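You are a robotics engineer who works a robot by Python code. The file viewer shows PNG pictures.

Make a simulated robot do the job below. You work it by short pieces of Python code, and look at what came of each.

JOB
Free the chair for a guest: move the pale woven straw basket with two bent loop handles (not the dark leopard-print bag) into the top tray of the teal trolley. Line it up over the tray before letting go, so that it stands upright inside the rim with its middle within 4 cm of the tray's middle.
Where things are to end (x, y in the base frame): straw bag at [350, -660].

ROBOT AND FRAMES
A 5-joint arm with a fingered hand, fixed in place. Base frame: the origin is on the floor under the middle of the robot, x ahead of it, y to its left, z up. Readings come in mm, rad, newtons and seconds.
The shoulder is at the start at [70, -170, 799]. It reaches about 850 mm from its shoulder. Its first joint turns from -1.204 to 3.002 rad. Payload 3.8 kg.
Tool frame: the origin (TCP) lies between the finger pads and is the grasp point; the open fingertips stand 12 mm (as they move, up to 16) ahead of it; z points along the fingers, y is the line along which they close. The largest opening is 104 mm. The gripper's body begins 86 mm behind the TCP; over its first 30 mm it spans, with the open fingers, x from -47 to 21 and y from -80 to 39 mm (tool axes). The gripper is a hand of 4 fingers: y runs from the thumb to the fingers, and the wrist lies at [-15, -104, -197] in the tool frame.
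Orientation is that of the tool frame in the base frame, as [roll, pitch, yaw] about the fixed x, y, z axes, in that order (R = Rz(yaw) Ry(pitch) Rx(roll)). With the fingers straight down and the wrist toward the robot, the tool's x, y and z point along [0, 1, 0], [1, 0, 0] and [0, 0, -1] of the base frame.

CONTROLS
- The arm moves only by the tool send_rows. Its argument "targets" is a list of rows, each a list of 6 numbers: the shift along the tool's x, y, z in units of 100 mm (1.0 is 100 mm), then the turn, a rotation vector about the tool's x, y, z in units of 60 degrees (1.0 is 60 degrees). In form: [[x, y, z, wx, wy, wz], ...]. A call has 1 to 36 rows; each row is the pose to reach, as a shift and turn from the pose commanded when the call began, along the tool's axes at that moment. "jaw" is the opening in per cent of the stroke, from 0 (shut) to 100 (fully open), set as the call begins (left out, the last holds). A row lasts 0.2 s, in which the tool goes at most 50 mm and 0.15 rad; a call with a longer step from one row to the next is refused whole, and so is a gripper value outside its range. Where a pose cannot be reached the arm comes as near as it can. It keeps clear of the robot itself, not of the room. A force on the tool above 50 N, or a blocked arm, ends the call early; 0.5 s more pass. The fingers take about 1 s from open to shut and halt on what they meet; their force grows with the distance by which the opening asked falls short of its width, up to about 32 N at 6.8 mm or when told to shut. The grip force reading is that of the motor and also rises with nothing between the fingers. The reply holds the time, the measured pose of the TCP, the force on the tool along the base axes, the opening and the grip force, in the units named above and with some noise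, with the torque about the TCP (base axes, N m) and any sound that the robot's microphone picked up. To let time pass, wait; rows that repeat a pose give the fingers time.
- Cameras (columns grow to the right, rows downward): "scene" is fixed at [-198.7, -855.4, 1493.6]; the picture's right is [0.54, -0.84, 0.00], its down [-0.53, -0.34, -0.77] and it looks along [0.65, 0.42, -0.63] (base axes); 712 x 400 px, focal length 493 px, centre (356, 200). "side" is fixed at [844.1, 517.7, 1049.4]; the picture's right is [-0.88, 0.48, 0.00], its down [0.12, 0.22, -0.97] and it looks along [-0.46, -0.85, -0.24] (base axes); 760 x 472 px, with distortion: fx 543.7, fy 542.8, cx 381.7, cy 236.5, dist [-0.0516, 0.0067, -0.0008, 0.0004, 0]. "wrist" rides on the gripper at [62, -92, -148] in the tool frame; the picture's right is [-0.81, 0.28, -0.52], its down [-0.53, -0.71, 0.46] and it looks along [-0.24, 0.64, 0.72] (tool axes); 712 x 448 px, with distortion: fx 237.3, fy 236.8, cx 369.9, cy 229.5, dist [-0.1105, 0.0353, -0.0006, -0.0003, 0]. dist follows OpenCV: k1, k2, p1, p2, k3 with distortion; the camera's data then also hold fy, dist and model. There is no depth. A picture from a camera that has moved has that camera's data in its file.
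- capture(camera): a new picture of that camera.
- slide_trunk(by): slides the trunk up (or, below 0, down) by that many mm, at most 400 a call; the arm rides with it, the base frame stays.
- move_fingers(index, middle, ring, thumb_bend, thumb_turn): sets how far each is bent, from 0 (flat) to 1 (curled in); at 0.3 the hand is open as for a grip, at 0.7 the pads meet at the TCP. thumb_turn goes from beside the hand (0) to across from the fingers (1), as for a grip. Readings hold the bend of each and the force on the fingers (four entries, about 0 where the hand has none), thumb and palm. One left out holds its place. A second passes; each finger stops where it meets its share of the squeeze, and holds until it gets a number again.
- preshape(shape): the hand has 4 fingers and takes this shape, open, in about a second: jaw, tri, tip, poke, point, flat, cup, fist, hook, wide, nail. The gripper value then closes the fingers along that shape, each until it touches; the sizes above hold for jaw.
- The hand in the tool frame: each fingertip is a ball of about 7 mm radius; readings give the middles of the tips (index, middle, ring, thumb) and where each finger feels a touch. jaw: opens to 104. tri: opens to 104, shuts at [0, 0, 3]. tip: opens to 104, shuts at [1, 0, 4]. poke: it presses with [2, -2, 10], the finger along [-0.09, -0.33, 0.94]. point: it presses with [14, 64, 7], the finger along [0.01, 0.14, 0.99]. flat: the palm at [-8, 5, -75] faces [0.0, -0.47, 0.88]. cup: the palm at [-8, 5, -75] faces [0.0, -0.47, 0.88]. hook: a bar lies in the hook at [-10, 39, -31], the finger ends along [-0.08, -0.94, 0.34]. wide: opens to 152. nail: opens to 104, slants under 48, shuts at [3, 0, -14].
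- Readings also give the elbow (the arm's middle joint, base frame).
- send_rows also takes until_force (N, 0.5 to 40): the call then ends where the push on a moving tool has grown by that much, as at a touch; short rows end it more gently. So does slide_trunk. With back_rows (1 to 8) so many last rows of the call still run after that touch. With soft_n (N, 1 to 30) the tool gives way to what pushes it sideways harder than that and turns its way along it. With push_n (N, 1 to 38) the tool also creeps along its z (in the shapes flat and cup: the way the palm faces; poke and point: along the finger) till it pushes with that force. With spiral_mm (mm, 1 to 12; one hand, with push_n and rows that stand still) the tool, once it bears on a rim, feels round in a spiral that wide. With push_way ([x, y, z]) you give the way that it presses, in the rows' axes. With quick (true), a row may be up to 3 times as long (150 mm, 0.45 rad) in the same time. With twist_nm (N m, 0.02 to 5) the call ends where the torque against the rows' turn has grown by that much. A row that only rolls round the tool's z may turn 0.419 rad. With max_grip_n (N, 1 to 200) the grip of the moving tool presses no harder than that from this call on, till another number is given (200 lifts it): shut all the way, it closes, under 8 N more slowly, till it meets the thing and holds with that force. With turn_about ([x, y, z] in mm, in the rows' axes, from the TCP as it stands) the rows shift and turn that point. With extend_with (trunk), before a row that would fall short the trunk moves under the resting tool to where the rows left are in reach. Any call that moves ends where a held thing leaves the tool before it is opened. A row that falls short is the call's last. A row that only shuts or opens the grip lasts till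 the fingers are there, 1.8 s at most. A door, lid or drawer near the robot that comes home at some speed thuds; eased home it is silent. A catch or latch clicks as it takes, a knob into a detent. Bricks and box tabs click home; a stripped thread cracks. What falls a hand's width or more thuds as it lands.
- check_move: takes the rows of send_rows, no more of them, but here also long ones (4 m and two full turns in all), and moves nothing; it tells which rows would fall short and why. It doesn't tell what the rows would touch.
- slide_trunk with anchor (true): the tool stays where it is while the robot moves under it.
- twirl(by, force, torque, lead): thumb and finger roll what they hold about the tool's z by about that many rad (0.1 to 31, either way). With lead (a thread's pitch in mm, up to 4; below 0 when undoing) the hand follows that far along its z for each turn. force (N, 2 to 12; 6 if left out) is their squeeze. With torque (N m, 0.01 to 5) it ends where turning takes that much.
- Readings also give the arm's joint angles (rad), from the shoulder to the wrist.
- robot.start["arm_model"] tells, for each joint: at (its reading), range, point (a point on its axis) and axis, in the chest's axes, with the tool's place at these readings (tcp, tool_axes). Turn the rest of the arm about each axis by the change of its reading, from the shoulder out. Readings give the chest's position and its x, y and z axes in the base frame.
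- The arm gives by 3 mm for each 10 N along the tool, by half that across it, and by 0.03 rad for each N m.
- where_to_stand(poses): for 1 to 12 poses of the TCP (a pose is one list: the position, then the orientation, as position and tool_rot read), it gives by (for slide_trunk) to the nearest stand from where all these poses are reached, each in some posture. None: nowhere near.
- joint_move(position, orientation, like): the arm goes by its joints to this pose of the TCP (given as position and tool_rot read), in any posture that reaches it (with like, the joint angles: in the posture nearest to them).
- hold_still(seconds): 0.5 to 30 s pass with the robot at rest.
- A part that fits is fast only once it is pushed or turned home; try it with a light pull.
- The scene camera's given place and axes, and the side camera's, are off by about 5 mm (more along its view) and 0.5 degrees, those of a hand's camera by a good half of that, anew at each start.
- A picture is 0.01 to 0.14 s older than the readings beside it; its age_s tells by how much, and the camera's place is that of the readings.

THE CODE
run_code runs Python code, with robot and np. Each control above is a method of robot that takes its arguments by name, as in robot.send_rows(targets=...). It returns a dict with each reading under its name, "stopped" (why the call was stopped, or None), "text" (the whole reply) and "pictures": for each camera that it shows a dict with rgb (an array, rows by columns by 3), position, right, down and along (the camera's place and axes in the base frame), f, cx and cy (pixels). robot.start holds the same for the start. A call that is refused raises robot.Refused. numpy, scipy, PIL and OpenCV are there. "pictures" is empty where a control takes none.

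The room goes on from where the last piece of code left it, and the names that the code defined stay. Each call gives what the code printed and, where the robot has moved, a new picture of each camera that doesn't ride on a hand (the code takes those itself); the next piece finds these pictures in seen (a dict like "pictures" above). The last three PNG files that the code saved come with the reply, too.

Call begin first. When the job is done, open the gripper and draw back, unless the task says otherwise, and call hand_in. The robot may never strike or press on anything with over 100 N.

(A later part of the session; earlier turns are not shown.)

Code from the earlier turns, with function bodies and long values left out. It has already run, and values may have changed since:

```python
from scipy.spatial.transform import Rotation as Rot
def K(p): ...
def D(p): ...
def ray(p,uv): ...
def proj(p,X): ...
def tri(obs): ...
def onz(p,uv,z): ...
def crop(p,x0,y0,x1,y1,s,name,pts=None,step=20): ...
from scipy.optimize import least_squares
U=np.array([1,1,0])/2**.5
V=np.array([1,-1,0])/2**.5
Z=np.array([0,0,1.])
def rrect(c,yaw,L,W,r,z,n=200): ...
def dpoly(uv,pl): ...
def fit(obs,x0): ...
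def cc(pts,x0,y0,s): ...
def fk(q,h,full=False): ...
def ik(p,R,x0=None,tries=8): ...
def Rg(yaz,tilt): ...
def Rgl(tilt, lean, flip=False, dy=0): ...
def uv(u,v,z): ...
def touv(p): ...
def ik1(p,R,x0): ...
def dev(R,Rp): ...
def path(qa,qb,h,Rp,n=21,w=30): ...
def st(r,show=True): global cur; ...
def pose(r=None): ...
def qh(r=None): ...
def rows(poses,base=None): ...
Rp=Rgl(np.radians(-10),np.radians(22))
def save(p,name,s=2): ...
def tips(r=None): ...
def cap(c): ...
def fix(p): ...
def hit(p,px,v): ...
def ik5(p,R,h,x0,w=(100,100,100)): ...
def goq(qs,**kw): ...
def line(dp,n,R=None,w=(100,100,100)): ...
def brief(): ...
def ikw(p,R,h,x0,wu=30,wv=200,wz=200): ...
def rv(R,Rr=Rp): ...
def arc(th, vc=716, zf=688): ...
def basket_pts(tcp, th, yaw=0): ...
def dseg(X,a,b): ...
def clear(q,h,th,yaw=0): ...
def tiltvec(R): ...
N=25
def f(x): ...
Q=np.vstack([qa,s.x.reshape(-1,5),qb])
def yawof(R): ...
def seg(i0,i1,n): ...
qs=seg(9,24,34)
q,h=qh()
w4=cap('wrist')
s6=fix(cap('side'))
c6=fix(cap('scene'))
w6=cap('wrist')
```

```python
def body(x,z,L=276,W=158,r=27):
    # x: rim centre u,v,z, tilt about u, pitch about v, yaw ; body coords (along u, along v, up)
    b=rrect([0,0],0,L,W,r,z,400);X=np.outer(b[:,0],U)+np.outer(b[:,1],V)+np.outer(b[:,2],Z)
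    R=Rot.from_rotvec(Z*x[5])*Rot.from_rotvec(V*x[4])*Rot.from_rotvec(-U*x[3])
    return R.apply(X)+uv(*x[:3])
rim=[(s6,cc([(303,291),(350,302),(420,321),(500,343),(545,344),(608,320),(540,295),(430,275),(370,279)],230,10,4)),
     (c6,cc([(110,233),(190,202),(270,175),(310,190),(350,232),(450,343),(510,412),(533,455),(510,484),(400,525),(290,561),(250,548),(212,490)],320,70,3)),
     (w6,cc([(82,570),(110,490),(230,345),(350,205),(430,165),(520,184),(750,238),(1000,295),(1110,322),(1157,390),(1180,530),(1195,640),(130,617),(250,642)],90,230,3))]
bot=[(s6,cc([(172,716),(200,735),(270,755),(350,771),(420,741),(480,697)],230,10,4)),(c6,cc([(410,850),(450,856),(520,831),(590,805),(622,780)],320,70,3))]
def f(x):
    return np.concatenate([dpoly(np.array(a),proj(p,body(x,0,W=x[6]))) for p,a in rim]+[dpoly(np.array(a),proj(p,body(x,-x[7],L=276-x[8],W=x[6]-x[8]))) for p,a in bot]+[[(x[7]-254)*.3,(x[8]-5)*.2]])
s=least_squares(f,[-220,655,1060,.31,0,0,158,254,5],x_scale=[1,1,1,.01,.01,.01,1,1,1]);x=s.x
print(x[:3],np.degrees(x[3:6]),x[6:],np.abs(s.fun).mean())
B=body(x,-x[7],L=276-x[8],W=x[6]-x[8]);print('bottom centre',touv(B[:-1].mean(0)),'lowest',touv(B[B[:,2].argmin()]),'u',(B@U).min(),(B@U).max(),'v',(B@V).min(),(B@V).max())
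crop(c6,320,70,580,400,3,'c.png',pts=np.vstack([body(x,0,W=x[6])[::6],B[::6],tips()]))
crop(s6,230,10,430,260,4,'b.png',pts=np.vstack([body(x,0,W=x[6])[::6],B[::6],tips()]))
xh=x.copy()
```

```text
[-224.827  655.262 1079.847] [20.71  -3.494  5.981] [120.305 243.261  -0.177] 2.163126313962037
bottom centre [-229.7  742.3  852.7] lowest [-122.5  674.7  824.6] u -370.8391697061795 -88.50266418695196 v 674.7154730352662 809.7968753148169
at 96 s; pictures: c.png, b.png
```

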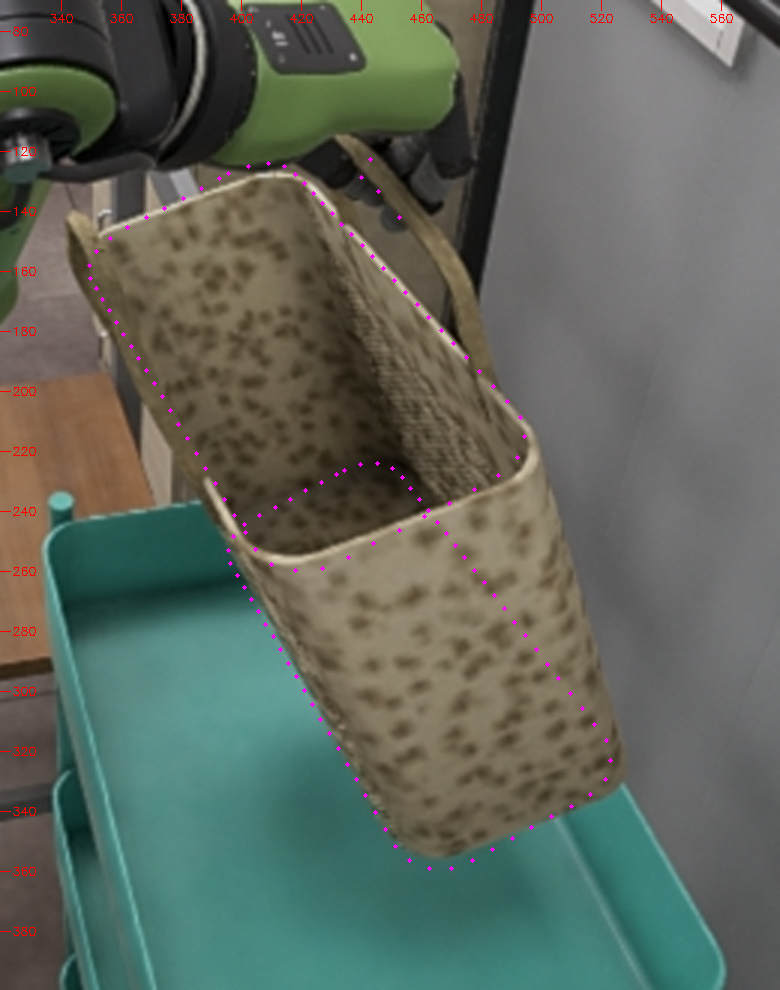

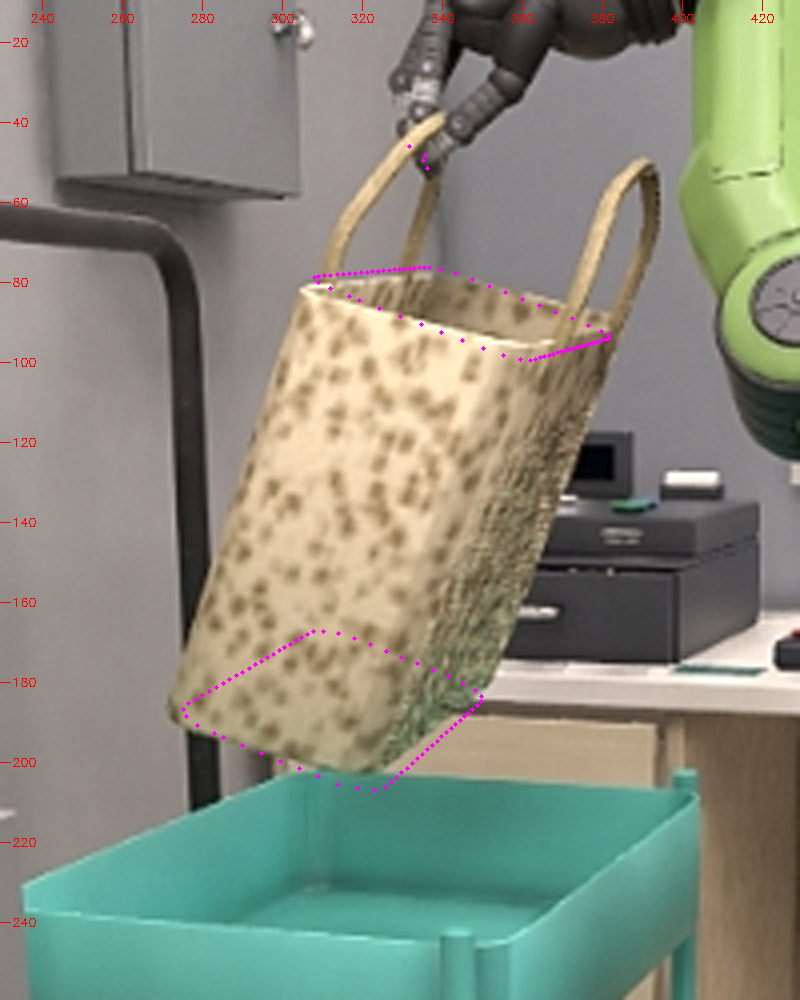

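```python
q,h=qh();pm,_=pose();off=pm-fk(q,h)[0];print('model offset',touv(off))
Rd=Rot.from_rotvec([0,0,np.radians(-2)]).as_matrix()@Rp
for hh in [750,735,720]:
    qt=ikw(uv(-225,670,1052)-off,Rd,hh,q,wu=3,wv=200,wz=200);p,R=fk(qt,hh);print(hh,qt,touv(p+off),rv(R),clear(qt,hh,np.radians(19),np.radians(4)))
hh=728
qt=ikw(uv(-225,670,1052)-off,Rd,hh,q,wu=3,wv=200,wz=200);print(qt,rv(fk(qt,hh)[1]),touv(fk(qt,h)[0]))
qs=[q+(qt-q)*s for s in (1-np.cos(np.linspace(0,np.pi,15)[1:]))/2]
goq(qs+qs[-1:]);brief()
st(robot.hold_still(seconds=1.5));brief();print(cur['fingertips'])
```

```text
model offset [0.8 1.3 0.5]
750 [ 2.364  0.887  0.963 -1.977 -0.249] [-227.1  676.4 1055.7] [-38.5   1.1  -0.6] {'fore': 65, 'upper': 111, 'hand': 119, 'tray': 193}
735 [ 2.354  0.874  1.015 -1.977 -0.238] [-225.1  670.3 1052.2] [-40.7   0.7  -1.9] {'fore': 62, 'upper': 105, 'hand': 114, 'tray': 182}
720 [ 2.378  0.859  1.006 -1.941 -0.25 ] [-225.  670. 1052.] [-43.6   0.8  -1.9] {'fore': 66, 'upper': 109, 'hand': 108, 'tray': 178}
[ 2.365  0.867  1.012 -1.961 -0.243] [-42.1   0.7  -1.9] [-225.8  668.7 1215.9]
stop None | pos [314.8, -633.4, 1215.5] uvz [-225.3  670.5 1215.5] rot [2.548, -0.35, 0.973] F [-0.7, 0.1, -3.2] T [0.01, -0.03, 0.0] w 0.0 g 15.1 
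   q [ 2.365  0.866  1.011 -1.962 -0.241] h 892.5
   mean None ff [4.9, 0.1, 0.6, 0.0, 0.4, 0.1] touch [[5.7, 1.6, -11.7], None, [-31.5, 5.6, -15.0], [1.1, -7.7, -15.6]] bend [0.71, 0.72, 0.72, 0.7, 1.0]
stop None | pos [314.6, -633.2, 1215.1] uvz [-225.3  670.2 1215.1] rot [2.548, -0.35, 0.973] F [0.1, -0.4, -3.7] T [0.0, -0.06, -0.02] w 0.0 g 14.9 
   q [ 2.365  0.866  1.007 -1.96  -0.241] h 892.5
   mean [0.07, 0.04, -4.16] ff [4.0, 0.0, 0.5, 0.0, 0.2, 0.0] touch [[6.1, 1.6, -11.6], None, [-29.7, 5.7, -15.6], None] bend [0.71, 0.72, 0.72, 0.71, 1.0]
[[6.7, 1.3, 4.2], [-10.4, -2.5, 2.3], [-26.4, -2.4, -0.9], [-1.1, -6.0, 2.3]]
at 101 s; pictures: scene, side
```

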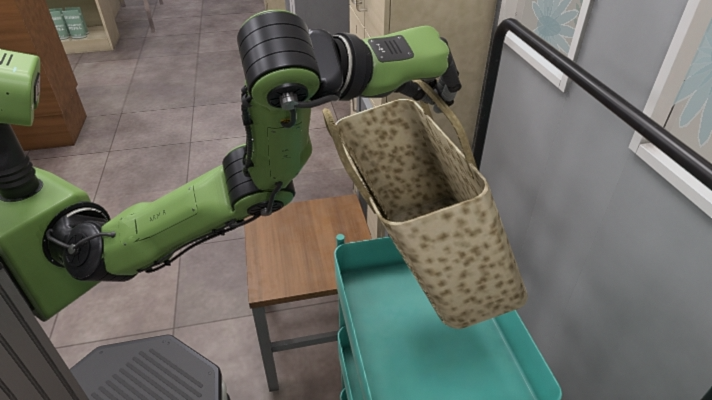

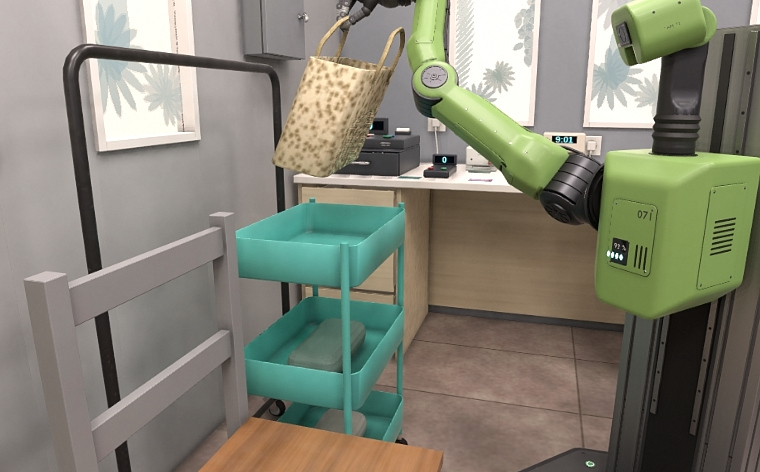

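```python
st(robot.slide_trunk(by=-138,until_force=3));st(robot.hold_still(seconds=1.5));brief()
s6=fix(cap('side'));c6=fix(cap('scene'));w6=cap('wrist')
crop(s6,230,50,450,300,4,'b.png');crop(c6,310,100,570,400,3,'c.png',pts=tips());crop(w6,60,230,520,448,3,'a.png')
```

```text
stop None | pos [314.0, -633.0, 1077.1] uvz [-225.6  669.6 1077.1] rot [2.548, -0.35, 0.973] F [0.0, 0.4, -4.5] T [0.01, -0.06, 0.0] w 0.0 g 15.4 
   q [ 2.365  0.866  1.009 -1.962 -0.239] h 756.0
stop None | pos [314.0, -632.8, 1077.2] uvz [-225.4  669.5 1077.2] rot [2.548, -0.35, 0.973] F [0.1, 0.3, -5.3] T [-0.03, -0.04, -0.06] w 0.0 g 15.2 
   q [ 2.363  0.866  1.009 -1.962 -0.239] h 756.1
   mean [0.01, 0.08, -4.39] ff [3.7, 0.1, 0.6, 0.0, 0.0, 0.0] touch [[5.9, 0.4, -11.9], None, [-30.6, 7.2, -13.4], None] bend [0.71, 0.72, 0.72, 0.71, 1.0]
at 112 s; pictures: scene, side, b.png, c.png, a.png
```

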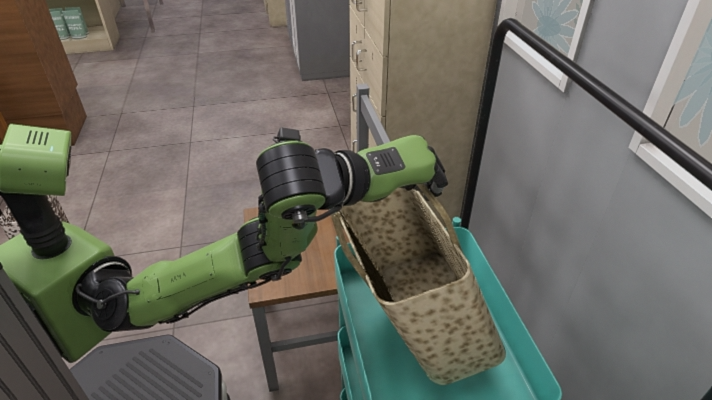

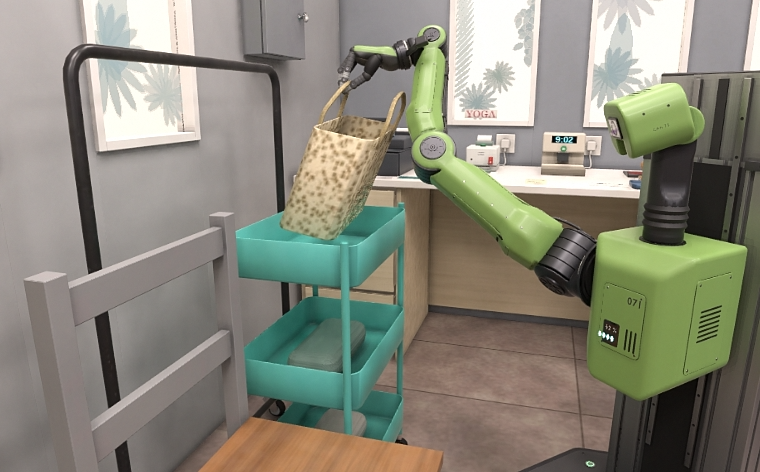

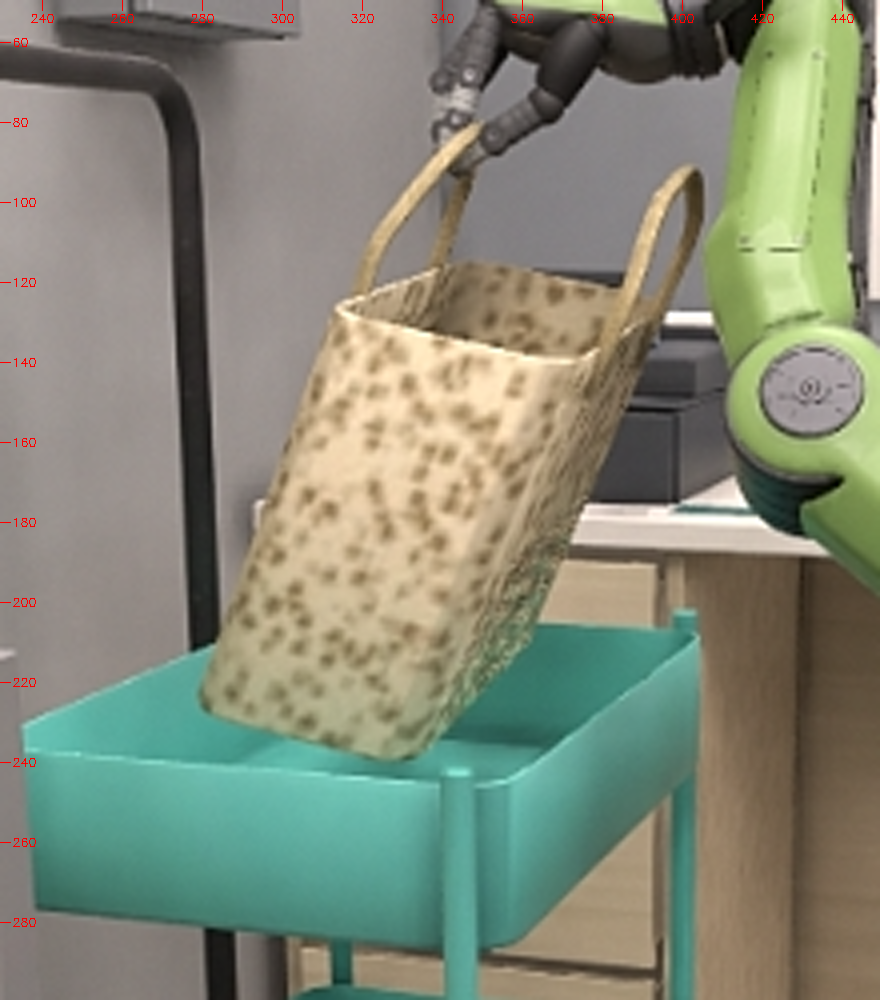

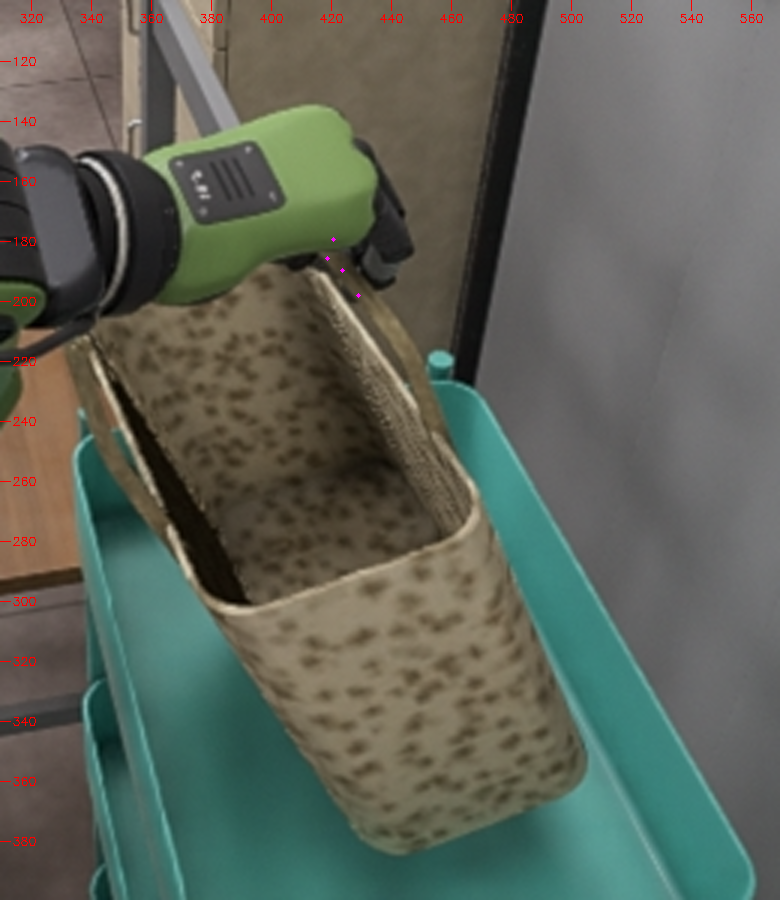

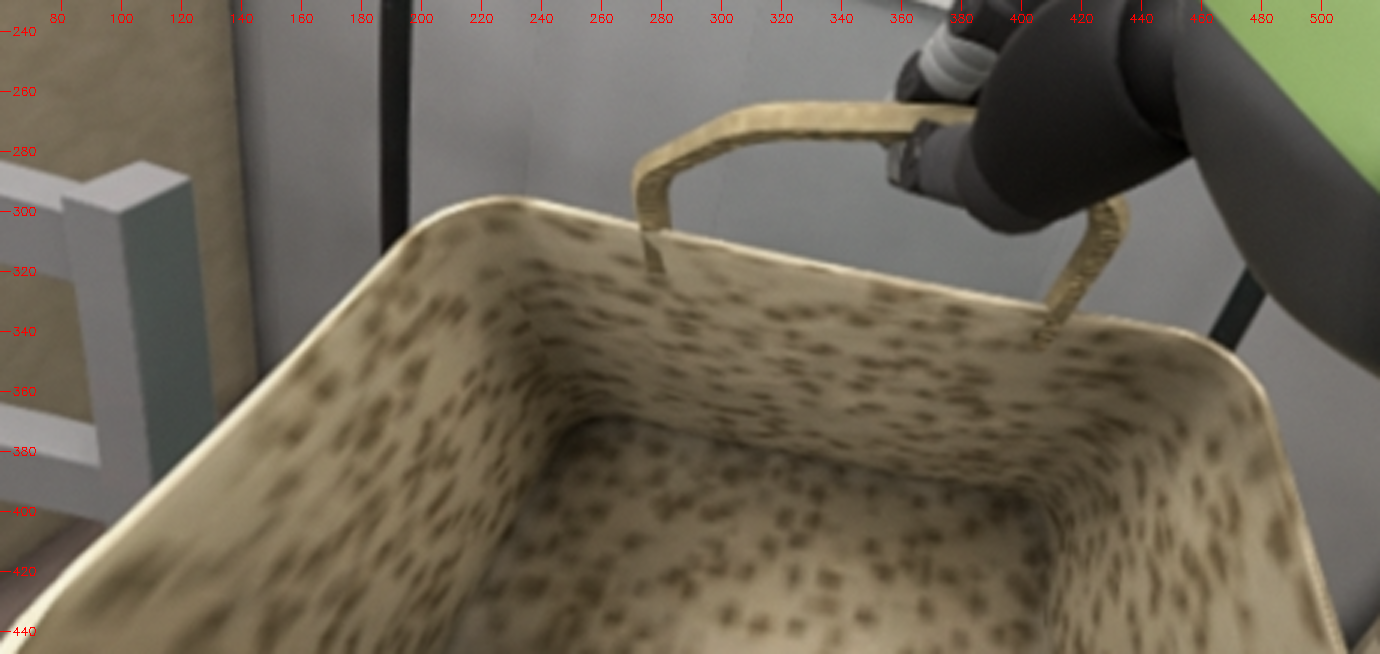

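```python
for i in range(12):
    st(robot.slide_trunk(by=-10 if i==0 else -5,until_force=4),False);s_=cur['stopped'];st(robot.hold_still(seconds=.8),False)
    print(s_,touv(cur['position']),cur['mean force'],cur['finger forces'],cur.get('sound'))
    if cur['mean force'][2]>-3.3: break
s6=fix(cap('side'));c6=fix(cap('scene'));w6=cap('wrist')
crop(s6,230,50,450,300,4,'b.png');crop(c6,310,100,570,400,3,'c.png',pts=tips())
```

```text
None [-224.8  669.7 1067.3] [-0.25, -0.29, -4.29] [3.8, 0.0, 0.4, 0.0, 0.2, 0.1] None
None [-224.1  670.1 1062.4] [0.02, 0.16, -4.37] [4.0, 0.0, 0.4, 0.0, 23.7, 0.0] None
None [-225.5  669.7 1057.5] [-0.03, 0.04, -4.5] [1.7, 0.0, 0.8, 0.1, 0.2, 0.0] None
None [-224.6  669.5 1052. ] [-0.03, 0.23, -4.33] [1.6, 0.0, 0.6, 0.1, 0.2, 0.0] None
None [-225.8  670.5 1047.3] [-0.14, 0.14, -4.78] [1.5, 0.0, 0.6, 0.0, 0.1, 0.1] None
None [-224.4  669.9 1041.7] [-0.07, 0.08, -4.5] [1.7, 0.0, 0.7, 0.0, 0.1, 0.1] None
None [-224.9  670.4 1037.1] [0.42, 0.01, -4.56] [1.7, 0.0, 0.6, 0.1, 0.1, 0.1] None
None [-224.6  670.2 1033.2] [-0.16, -0.07, -4.42] [1.7, 0.0, 0.7, 0.0, 0.1, 0.0] None
None [-224.5  670.4 1028.7] [0.02, 0.04, -4.62] [1.8, 0.0, 0.6, 0.0, 0.1, 0.0] None
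None [-223.8  670.3 1022. ] [-0.31, 0.14, -4.46] [1.7, 0.0, 0.6, 0.0, 0.0, 0.0] None
None [-224.6  670.2 1017.4] [-0.38, 0.04, -3.51] [2.5, 0.0, 0.6, 0.1, 0.1, 0.0] None
None [-225.6  670.3 1012.7] [-0.3, -0.21, -3.02] [3.7, 0.1, 0.5, 0.1, 0.4, 0.0] None
at 134 s; pictures: scene, side, b.png, c.png
```

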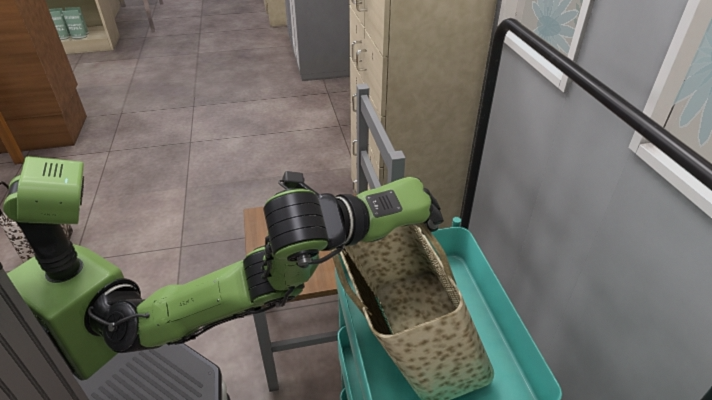

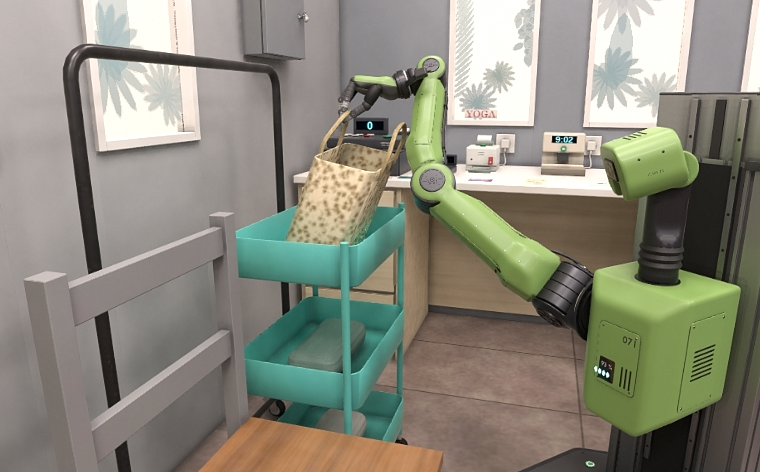

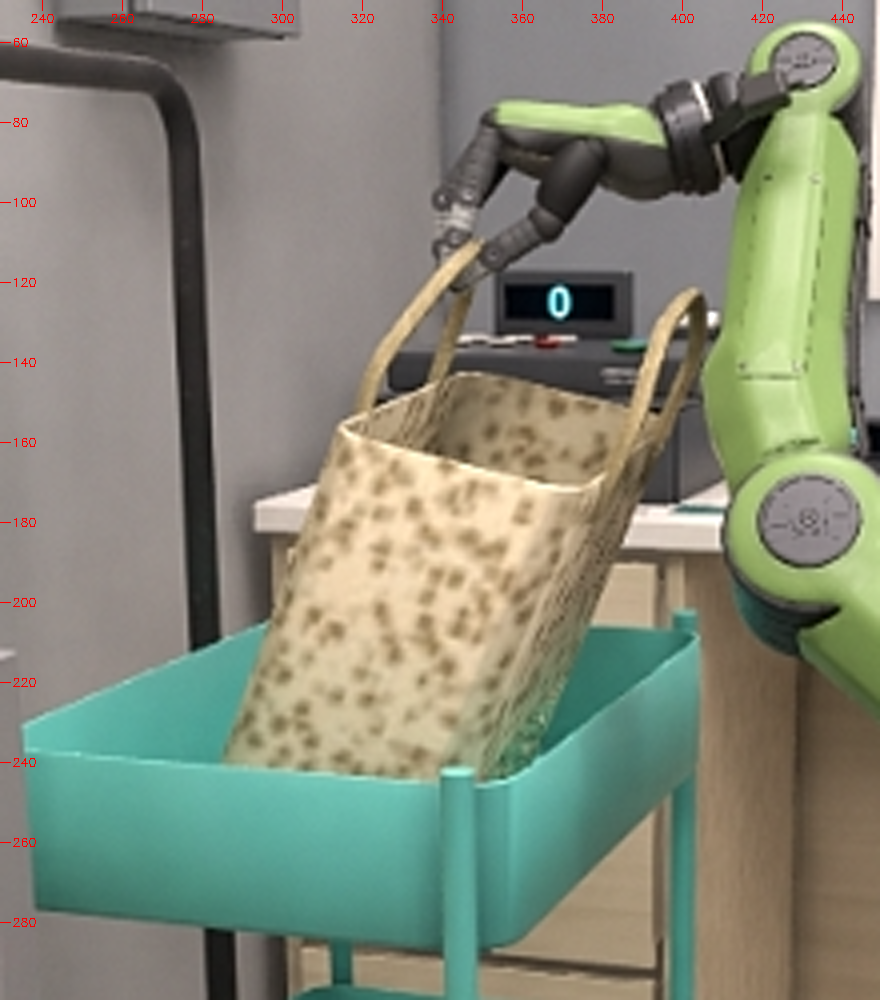

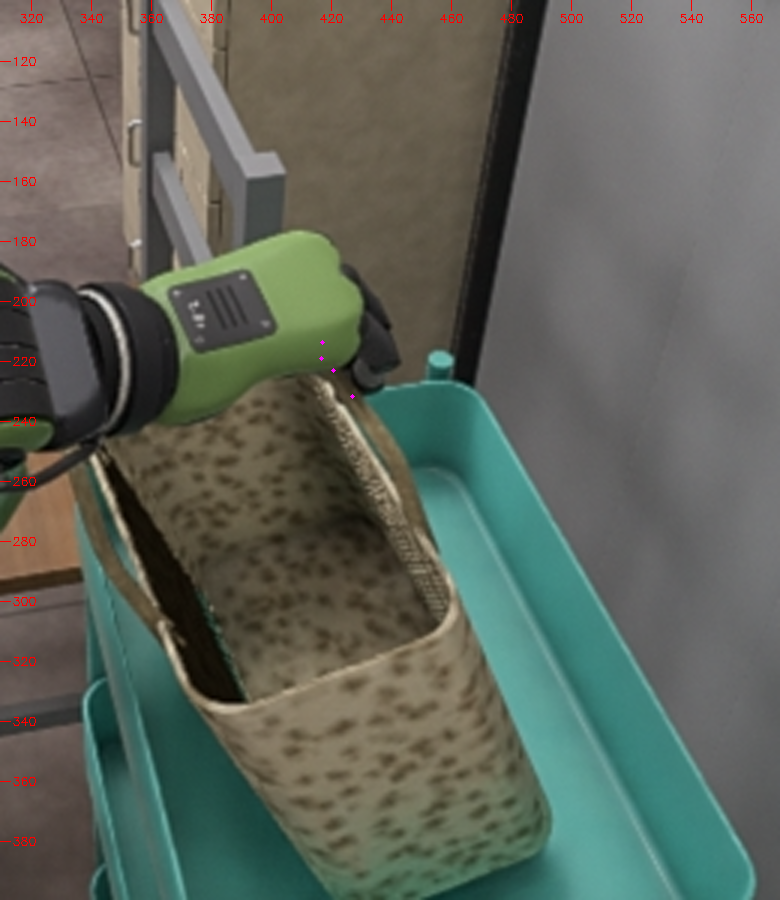

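```python
def body2(x,z,bar,yax,L=276,W=158,r=27):
    # x: shift of held point(3), tilt, pitch, yaw, squeeze k
    b=rrect([0,0],0,L,W,r,z,400);X=np.outer(b[:,0]+0,U)+np.outer(b[:,1]-73,V)+np.outer(b[:,2]-94,Z)
    R=Rot.from_rotvec(Z*x[5])*Rot.from_rotvec(V*x[4])*Rot.from_rotvec(-U*x[3])
    X=R.apply(X);X=X-x[6]*np.outer(X@yax,yax)
    return X+bar+uv(*x[:3])
def fit2(rim,bot,x0):
    p,R=pose();bar=p+R@[3,-3,-16];ya=R[:,1]
    def f(x):
        return np.concatenate([dpoly(np.array(a),proj(p_,body2(x,0,bar,ya))) for p_,a in rim]+[dpoly(np.array(a),proj(p_,body2(x,-252,bar,ya,L=270,W=150))) for p_,a in bot]+[x[:3]*.15])
    s=least_squares(f,x0,x_scale=[1,1,1,.01,.01,.01,.01]);x=s.x
    B=body2(x,-252,bar,ya,L=270,W=150);T=body2(x,0,bar,ya)
    print('bar',touv(bar),x[:3],np.degrees(x[3:6]),'k',x[6],'res',np.abs(s.fun).mean())
    print('bottom centre',touv(B[:-1].mean(0)),'lowest',touv(B[B[:,2].argmin()]),'highest',touv(B[B[:,2].argmax()]),'v',(B@V).min().round(),(B@V).max().round(),'rim centre',touv(T[:-1].mean(0)))
    return x,T,B
rim=[(s6,cc([(341,428),(380,446),(470,470),(560,490),(598,484),(660,430),(620,405),(540,386),(465,373),(410,394)],230,50,4)),
     (c6,cc([(110,480),(160,620),(195,695),(230,709),(330,677),(430,640),(453,600),(425,540),(370,460),(325,380)],310,100,3))]
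bot=[(c6,cc([(550,830),(530,858),(470,883),(210,610),(240,685),(260,545),(350,520)],310,100,3))]
x2,T,B=fit2(rim,bot,[0,0,0,.3,0,.05,.2])
print([touv(onz(c6,a,688)) for a in cc([(205,600),(240,685)],310,100,3)])
crop(c6,310,100,570,400,3,'c.png',pts=np.vstack([T[::6],B[::6]]))
crop(s6,230,50,450,300,4,'b.png',pts=np.vstack([T[::6],B[::6]]))
```

```text
bar [-228.9  659.2 1024.6] [20.991 -1.75   6.994] [18.95  -1.688  5.789] k 0.1652133511520878 res 1.7229154404131504
bottom centre [-214.7  722.3  693.6] lowest [-114.5  653.1  673.6] highest [-313.9  791.5  713.6] v 653.0 791.0 rim centre [-215.6  632.3  927. ]
[array([-106. ,  647.1,  688. ]), array([-179.5,  652.2,  688. ])]
at 134 s; pictures: c.png, b.png
```

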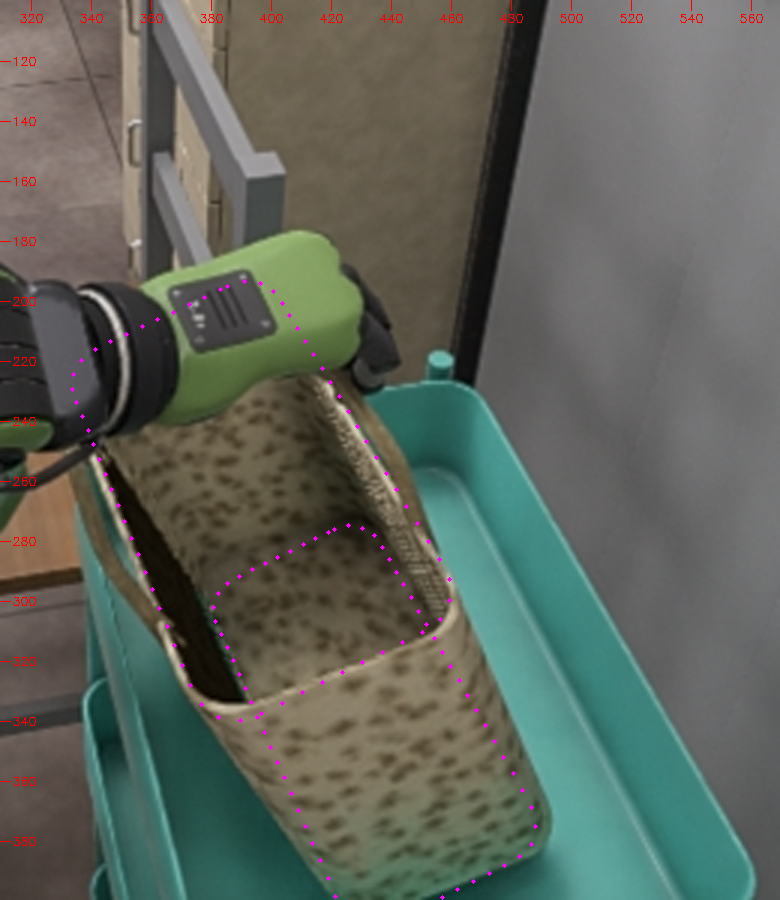

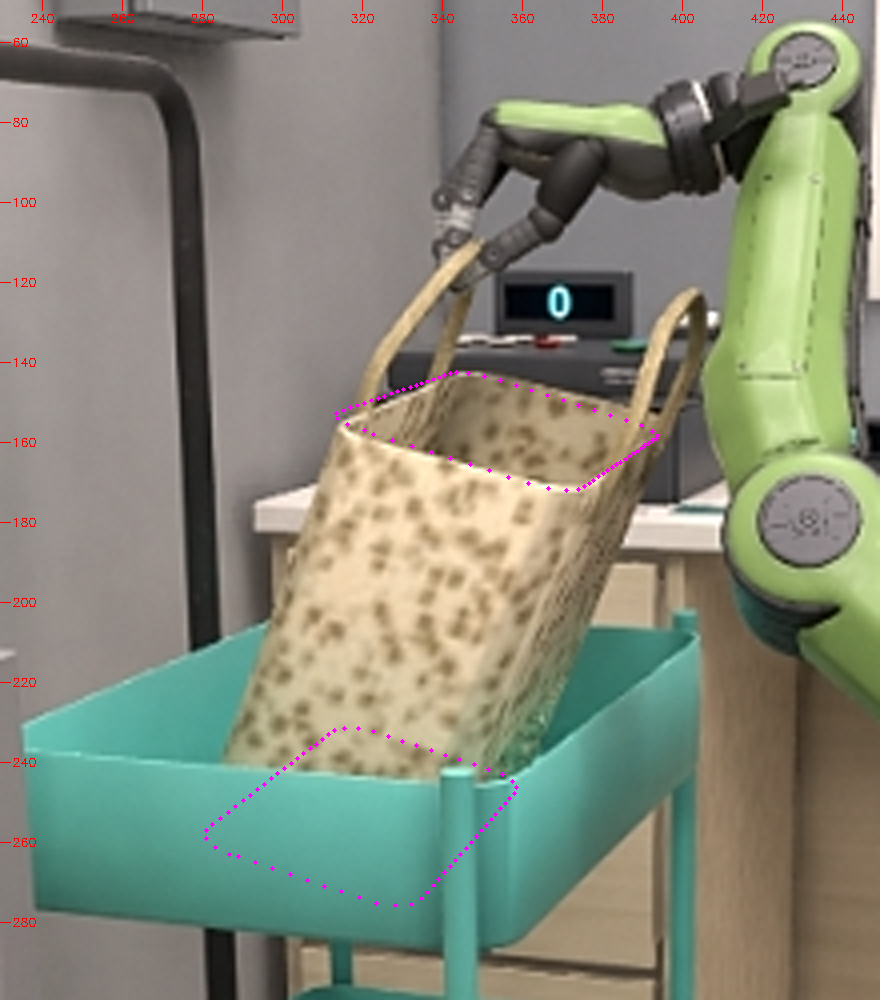

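```python
def mv(du,dv,dz,n=8,**kw):
    q,h=qh();p0,_=fk(q,h);qs=[];qq=q
    for s in (1-np.cos(np.linspace(0,np.pi,n+1)[1:]))/2:
        qq=ikw(p0+uv(du,dv,dz)*s,Rd,h,qq,wu=3,wv=200,wz=200);qs.append(qq)
    base=fk(q,h)
    r=robot.send_rows(targets=rows([fk(x,h) for x in qs+qs[-1:]],base),**kw);st(r,False);return r['stopped']
def rep(t=.6,s_=None):
    st(robot.hold_still(seconds=t),False);F=np.array(cur['mean force'])
    print(s_,touv(cur['position']),'F uvz',touv(F),'ff',cur['finger forces'],'rv',rv(pose()[1]),'q',qh()[0].round(2),'h',qh()[1])
for i in range(3):
    rep(s_=mv(0,13,0,5,until_force=6))
s6=fix(cap('side'));c6=fix(cap('scene'))
crop(s6,230,50,450,300,4,'b.png');crop(c6,310,100,570,400,3,'c.png',pts=tips())
```

```text
None [-223.1  683.7 1013. ] F uvz [-0.3 -0.  -2.9] ff [3.3, 0.0, 1.0, 0.0, 0.7, 0.1] rv [-42.2   0.7  -1.8] q [ 2.37  0.87  0.96 -1.91 -0.24] h 689.8
None [-224.4  695.7 1012.7] F uvz [-0.4  0.2 -3.7] ff [3.4, 0.0, 0.8, 0.0, 1.1, 0.0] rv [-42.9   0.6  -2.2] q [ 2.37  0.87  0.92 -1.86 -0.25] h 689.8
None [-224.   709.2 1011.3] F uvz [-0.7 -0.1 -3.7] ff [3.5, 0.0, 1.1, 0.0, 1.7, 0.0] rv [-43.3   0.6  -1.6] q [ 2.39  0.87  0.85 -1.8  -0.26] h 689.8
at 140 s; pictures: scene, side, b.png, c.png
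```

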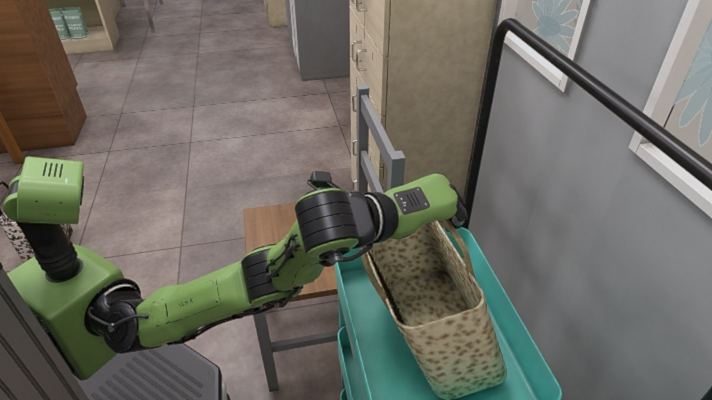

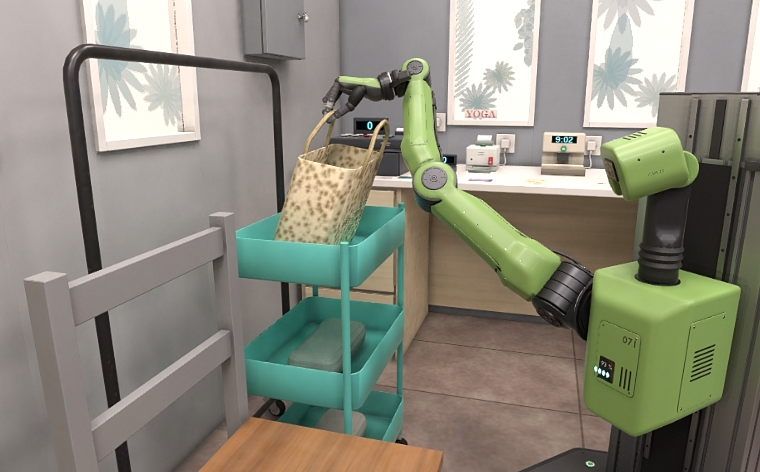

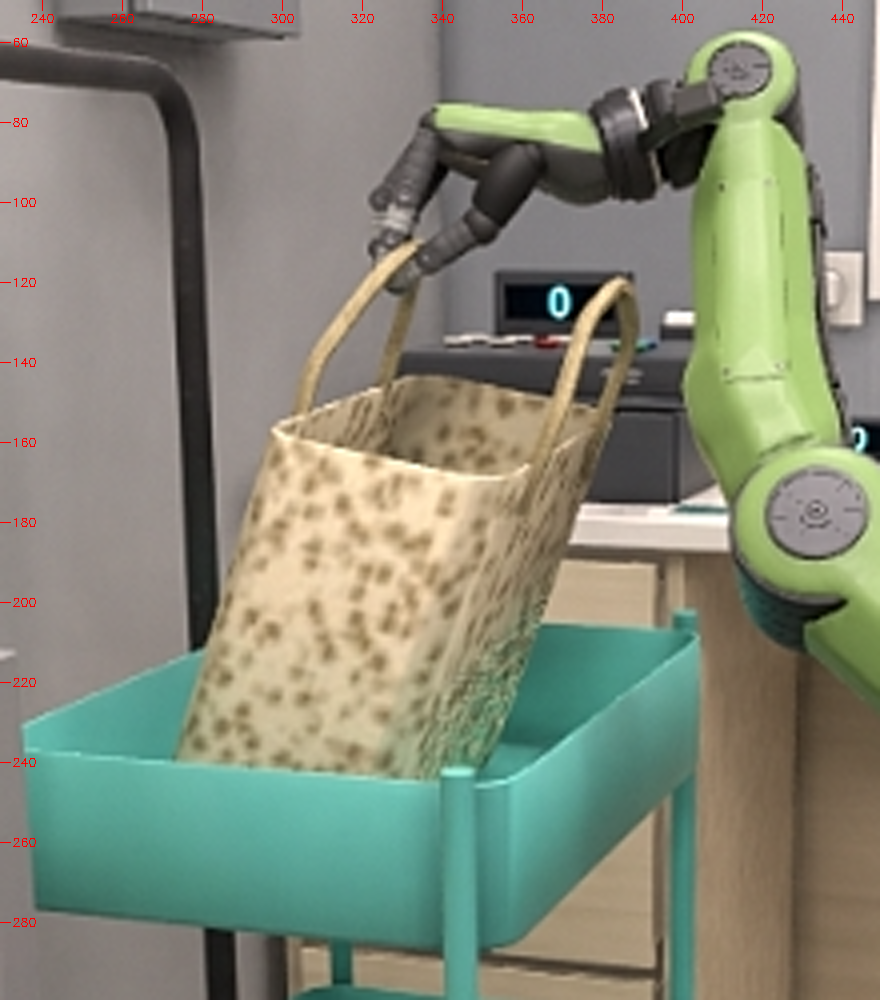

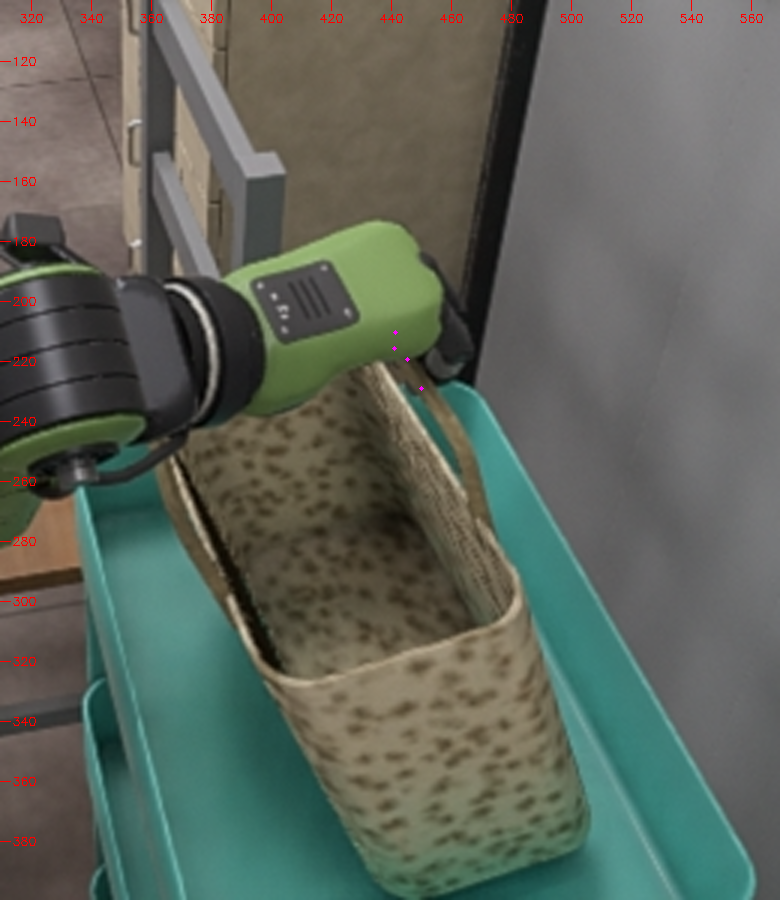

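```python
rep(s_=mv(0,-12,22,6))
rep(1.5,s_=mv(0,-31,0,10))
for i in range(8):
    st(robot.slide_trunk(by=-6,until_force=4),False);rep(s_=cur['stopped'])
    if cur['mean force'][2]>-2.2 or cur['position'][2]<1003: break
s6=fix(cap('side'));c6=fix(cap('scene'))
crop(s6,230,50,450,300,4,'b.png');crop(c6,310,100,570,400,3,'c.png',pts=tips())
```

```text
None [-226.2  697.7 1034.2] F uvz [-0.1  0.  -4.4] ff [3.1, 0.0, 0.7, 0.0, 1.4, 0.0] rv [-46.9   0.9  -2.2] q [ 2.41  0.85  0.89 -1.8  -0.27] h 689.8
None [-224.6  667.2 1034.5] F uvz [ 0.1 -0.1 -4.7] ff [2.7, 0.0, 1.1, 0.1, 1.4, 0.0] rv [-45.9   0.9  -1.9] q [ 2.4   0.84  1.   -1.92 -0.26] h 689.8
None [-225.2  667.2 1028.3] F uvz [ 0.4 -0.3 -4.3] ff [2.9, 0.1, 1.0, 0.0, 1.7, 0.0] rv [-46.    0.9  -1.8] q [ 2.4   0.84  1.01 -1.92 -0.26] h 685.5
None [-224.9  666.7 1022.8] F uvz [-0.1 -0.3 -4.4] ff [2.8, 0.1, 1.0, 0.0, 1.7, 0.0] rv [-46.    0.9  -1.8] q [ 2.4   0.84  1.01 -1.92 -0.26] h 676.8
None [-223.8  664.3 1017.1] F uvz [-0.2 -0.2 -4.4] ff [2.9, 0.1, 0.9, 0.0, 1.7, 0.0] rv [-46.2   0.9  -1.9] q [ 2.4   0.84  1.01 -1.92 -0.26] h 673.5
None [-224.6  666.4 1010.9] F uvz [-0.5 -0.1 -3.3] ff [4.1, 0.0, 0.8, 0.0, 2.2, 0.0] rv [-45.8   0.9  -2. ] q [ 2.4   0.84  1.01 -1.92 -0.26] h 667.1
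None [-225.2  665.2 1004.9] F uvz [-1.2 -0.1 -2.6] ff [4.8, 0.1, 0.8, 0.1, 2.9, 0.0] rv [-46.    0.9  -2. ] q [ 2.4   0.84  1.01 -1.92 -0.26] h 660.7
the force on the tool changed by as much as was asked; the commanded pose is now the measured one [-225.2  665.7 1001.9] F uvz [-0.1  0.4 -2.4] ff [4.7, 0.1, 0.8, 0.1, 2.7, 0.1] rv [-46.1   1.   -2. ] q [ 2.4   0.84  1.   -1.92 -0.26] h 655.5
at 156 s; pictures: scene, side, b.png, c.png
```

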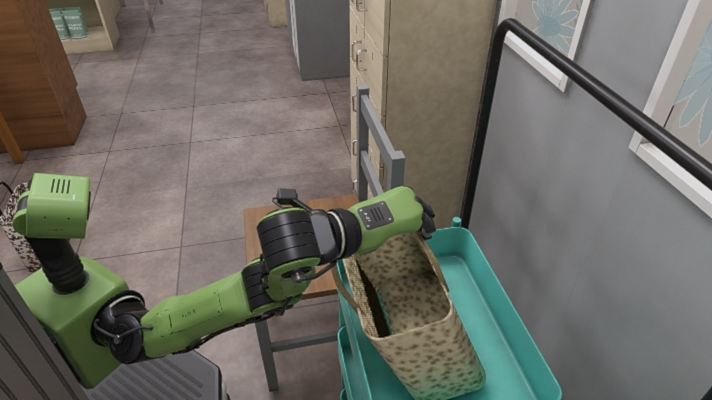

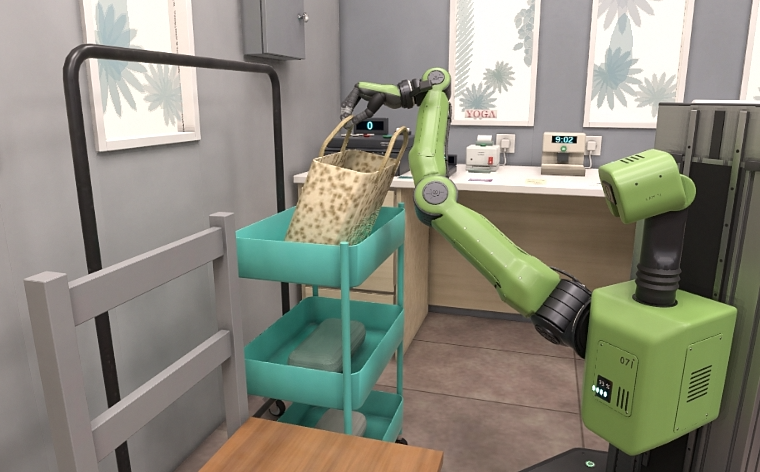

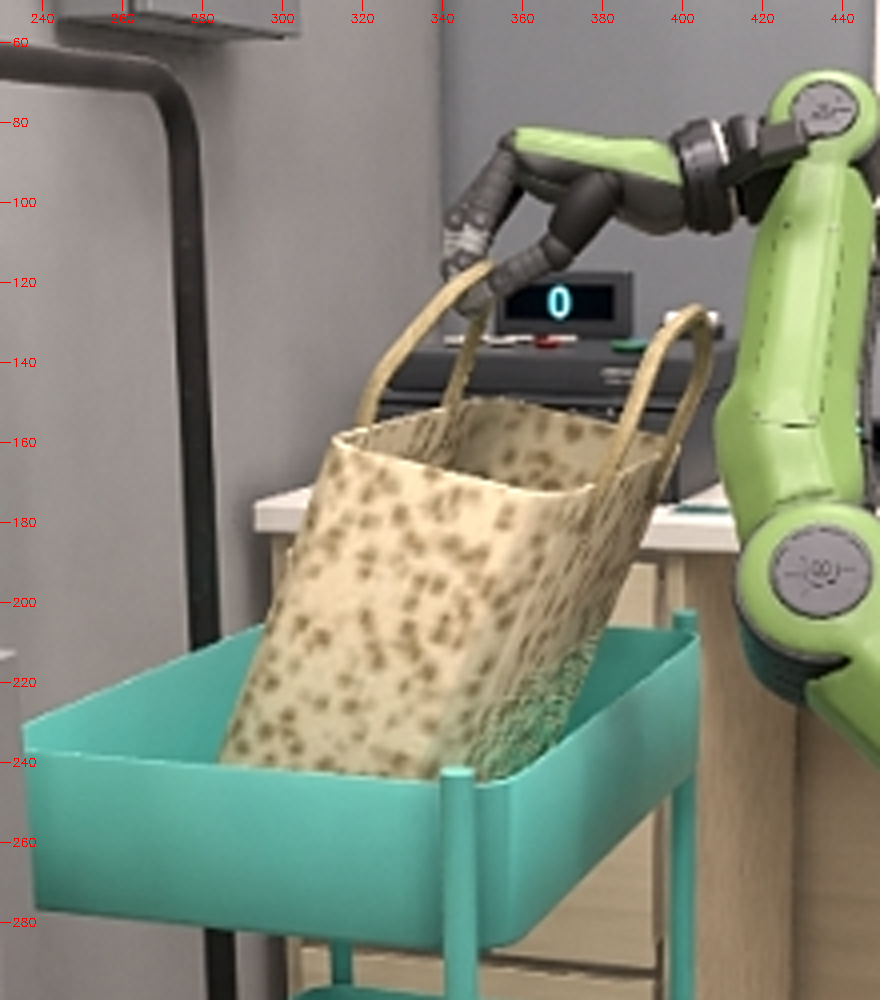

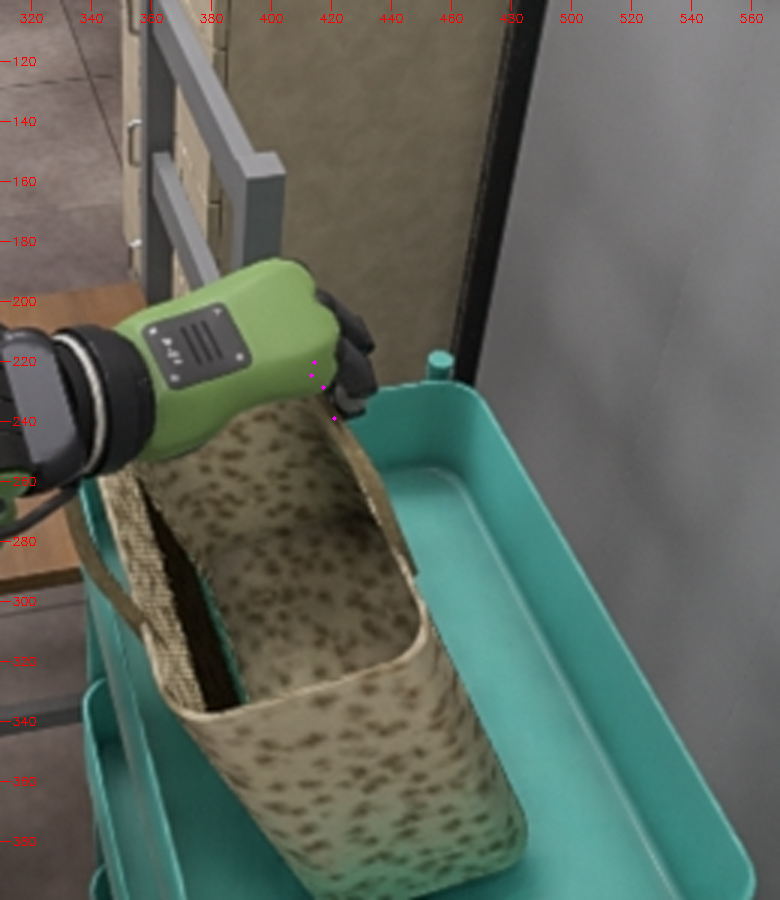

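```python
for i in range(5):
    s_=mv(0,10,-12,5,until_force=8);rep(.5,s_)
    Fz=cur['mean force'][2]
    if s_ or Fz>2: break
    up=10 if Fz>-2.0 else 6 if Fz>-2.6 else 0
    if up: st(robot.slide_trunk(by=up),False);rep(.5,'   trunk %d'%up)
s6=fix(cap('side'));c6=fix(cap('scene'))
crop(s6,230,50,450,300,4,'b.png');crop(c6,310,100,570,400,3,'c.png',pts=tips())
```

```text
stopped in row 6: the force on the tool changed by as much as was asked; the commanded pose now lies on the row's line, as far along as the tool got [-223.7  672.7  993.2] F uvz [-0.1 -0.   3. ] ff [6.5, 0.0, 1.1, 0.1, 5.1, 0.0] rv [-44.9   0.8  -1.8] q [ 2.39  0.85  0.98 -1.91 -0.25] h 655.5
at 158 s; pictures: scene, side, b.png, c.png
```

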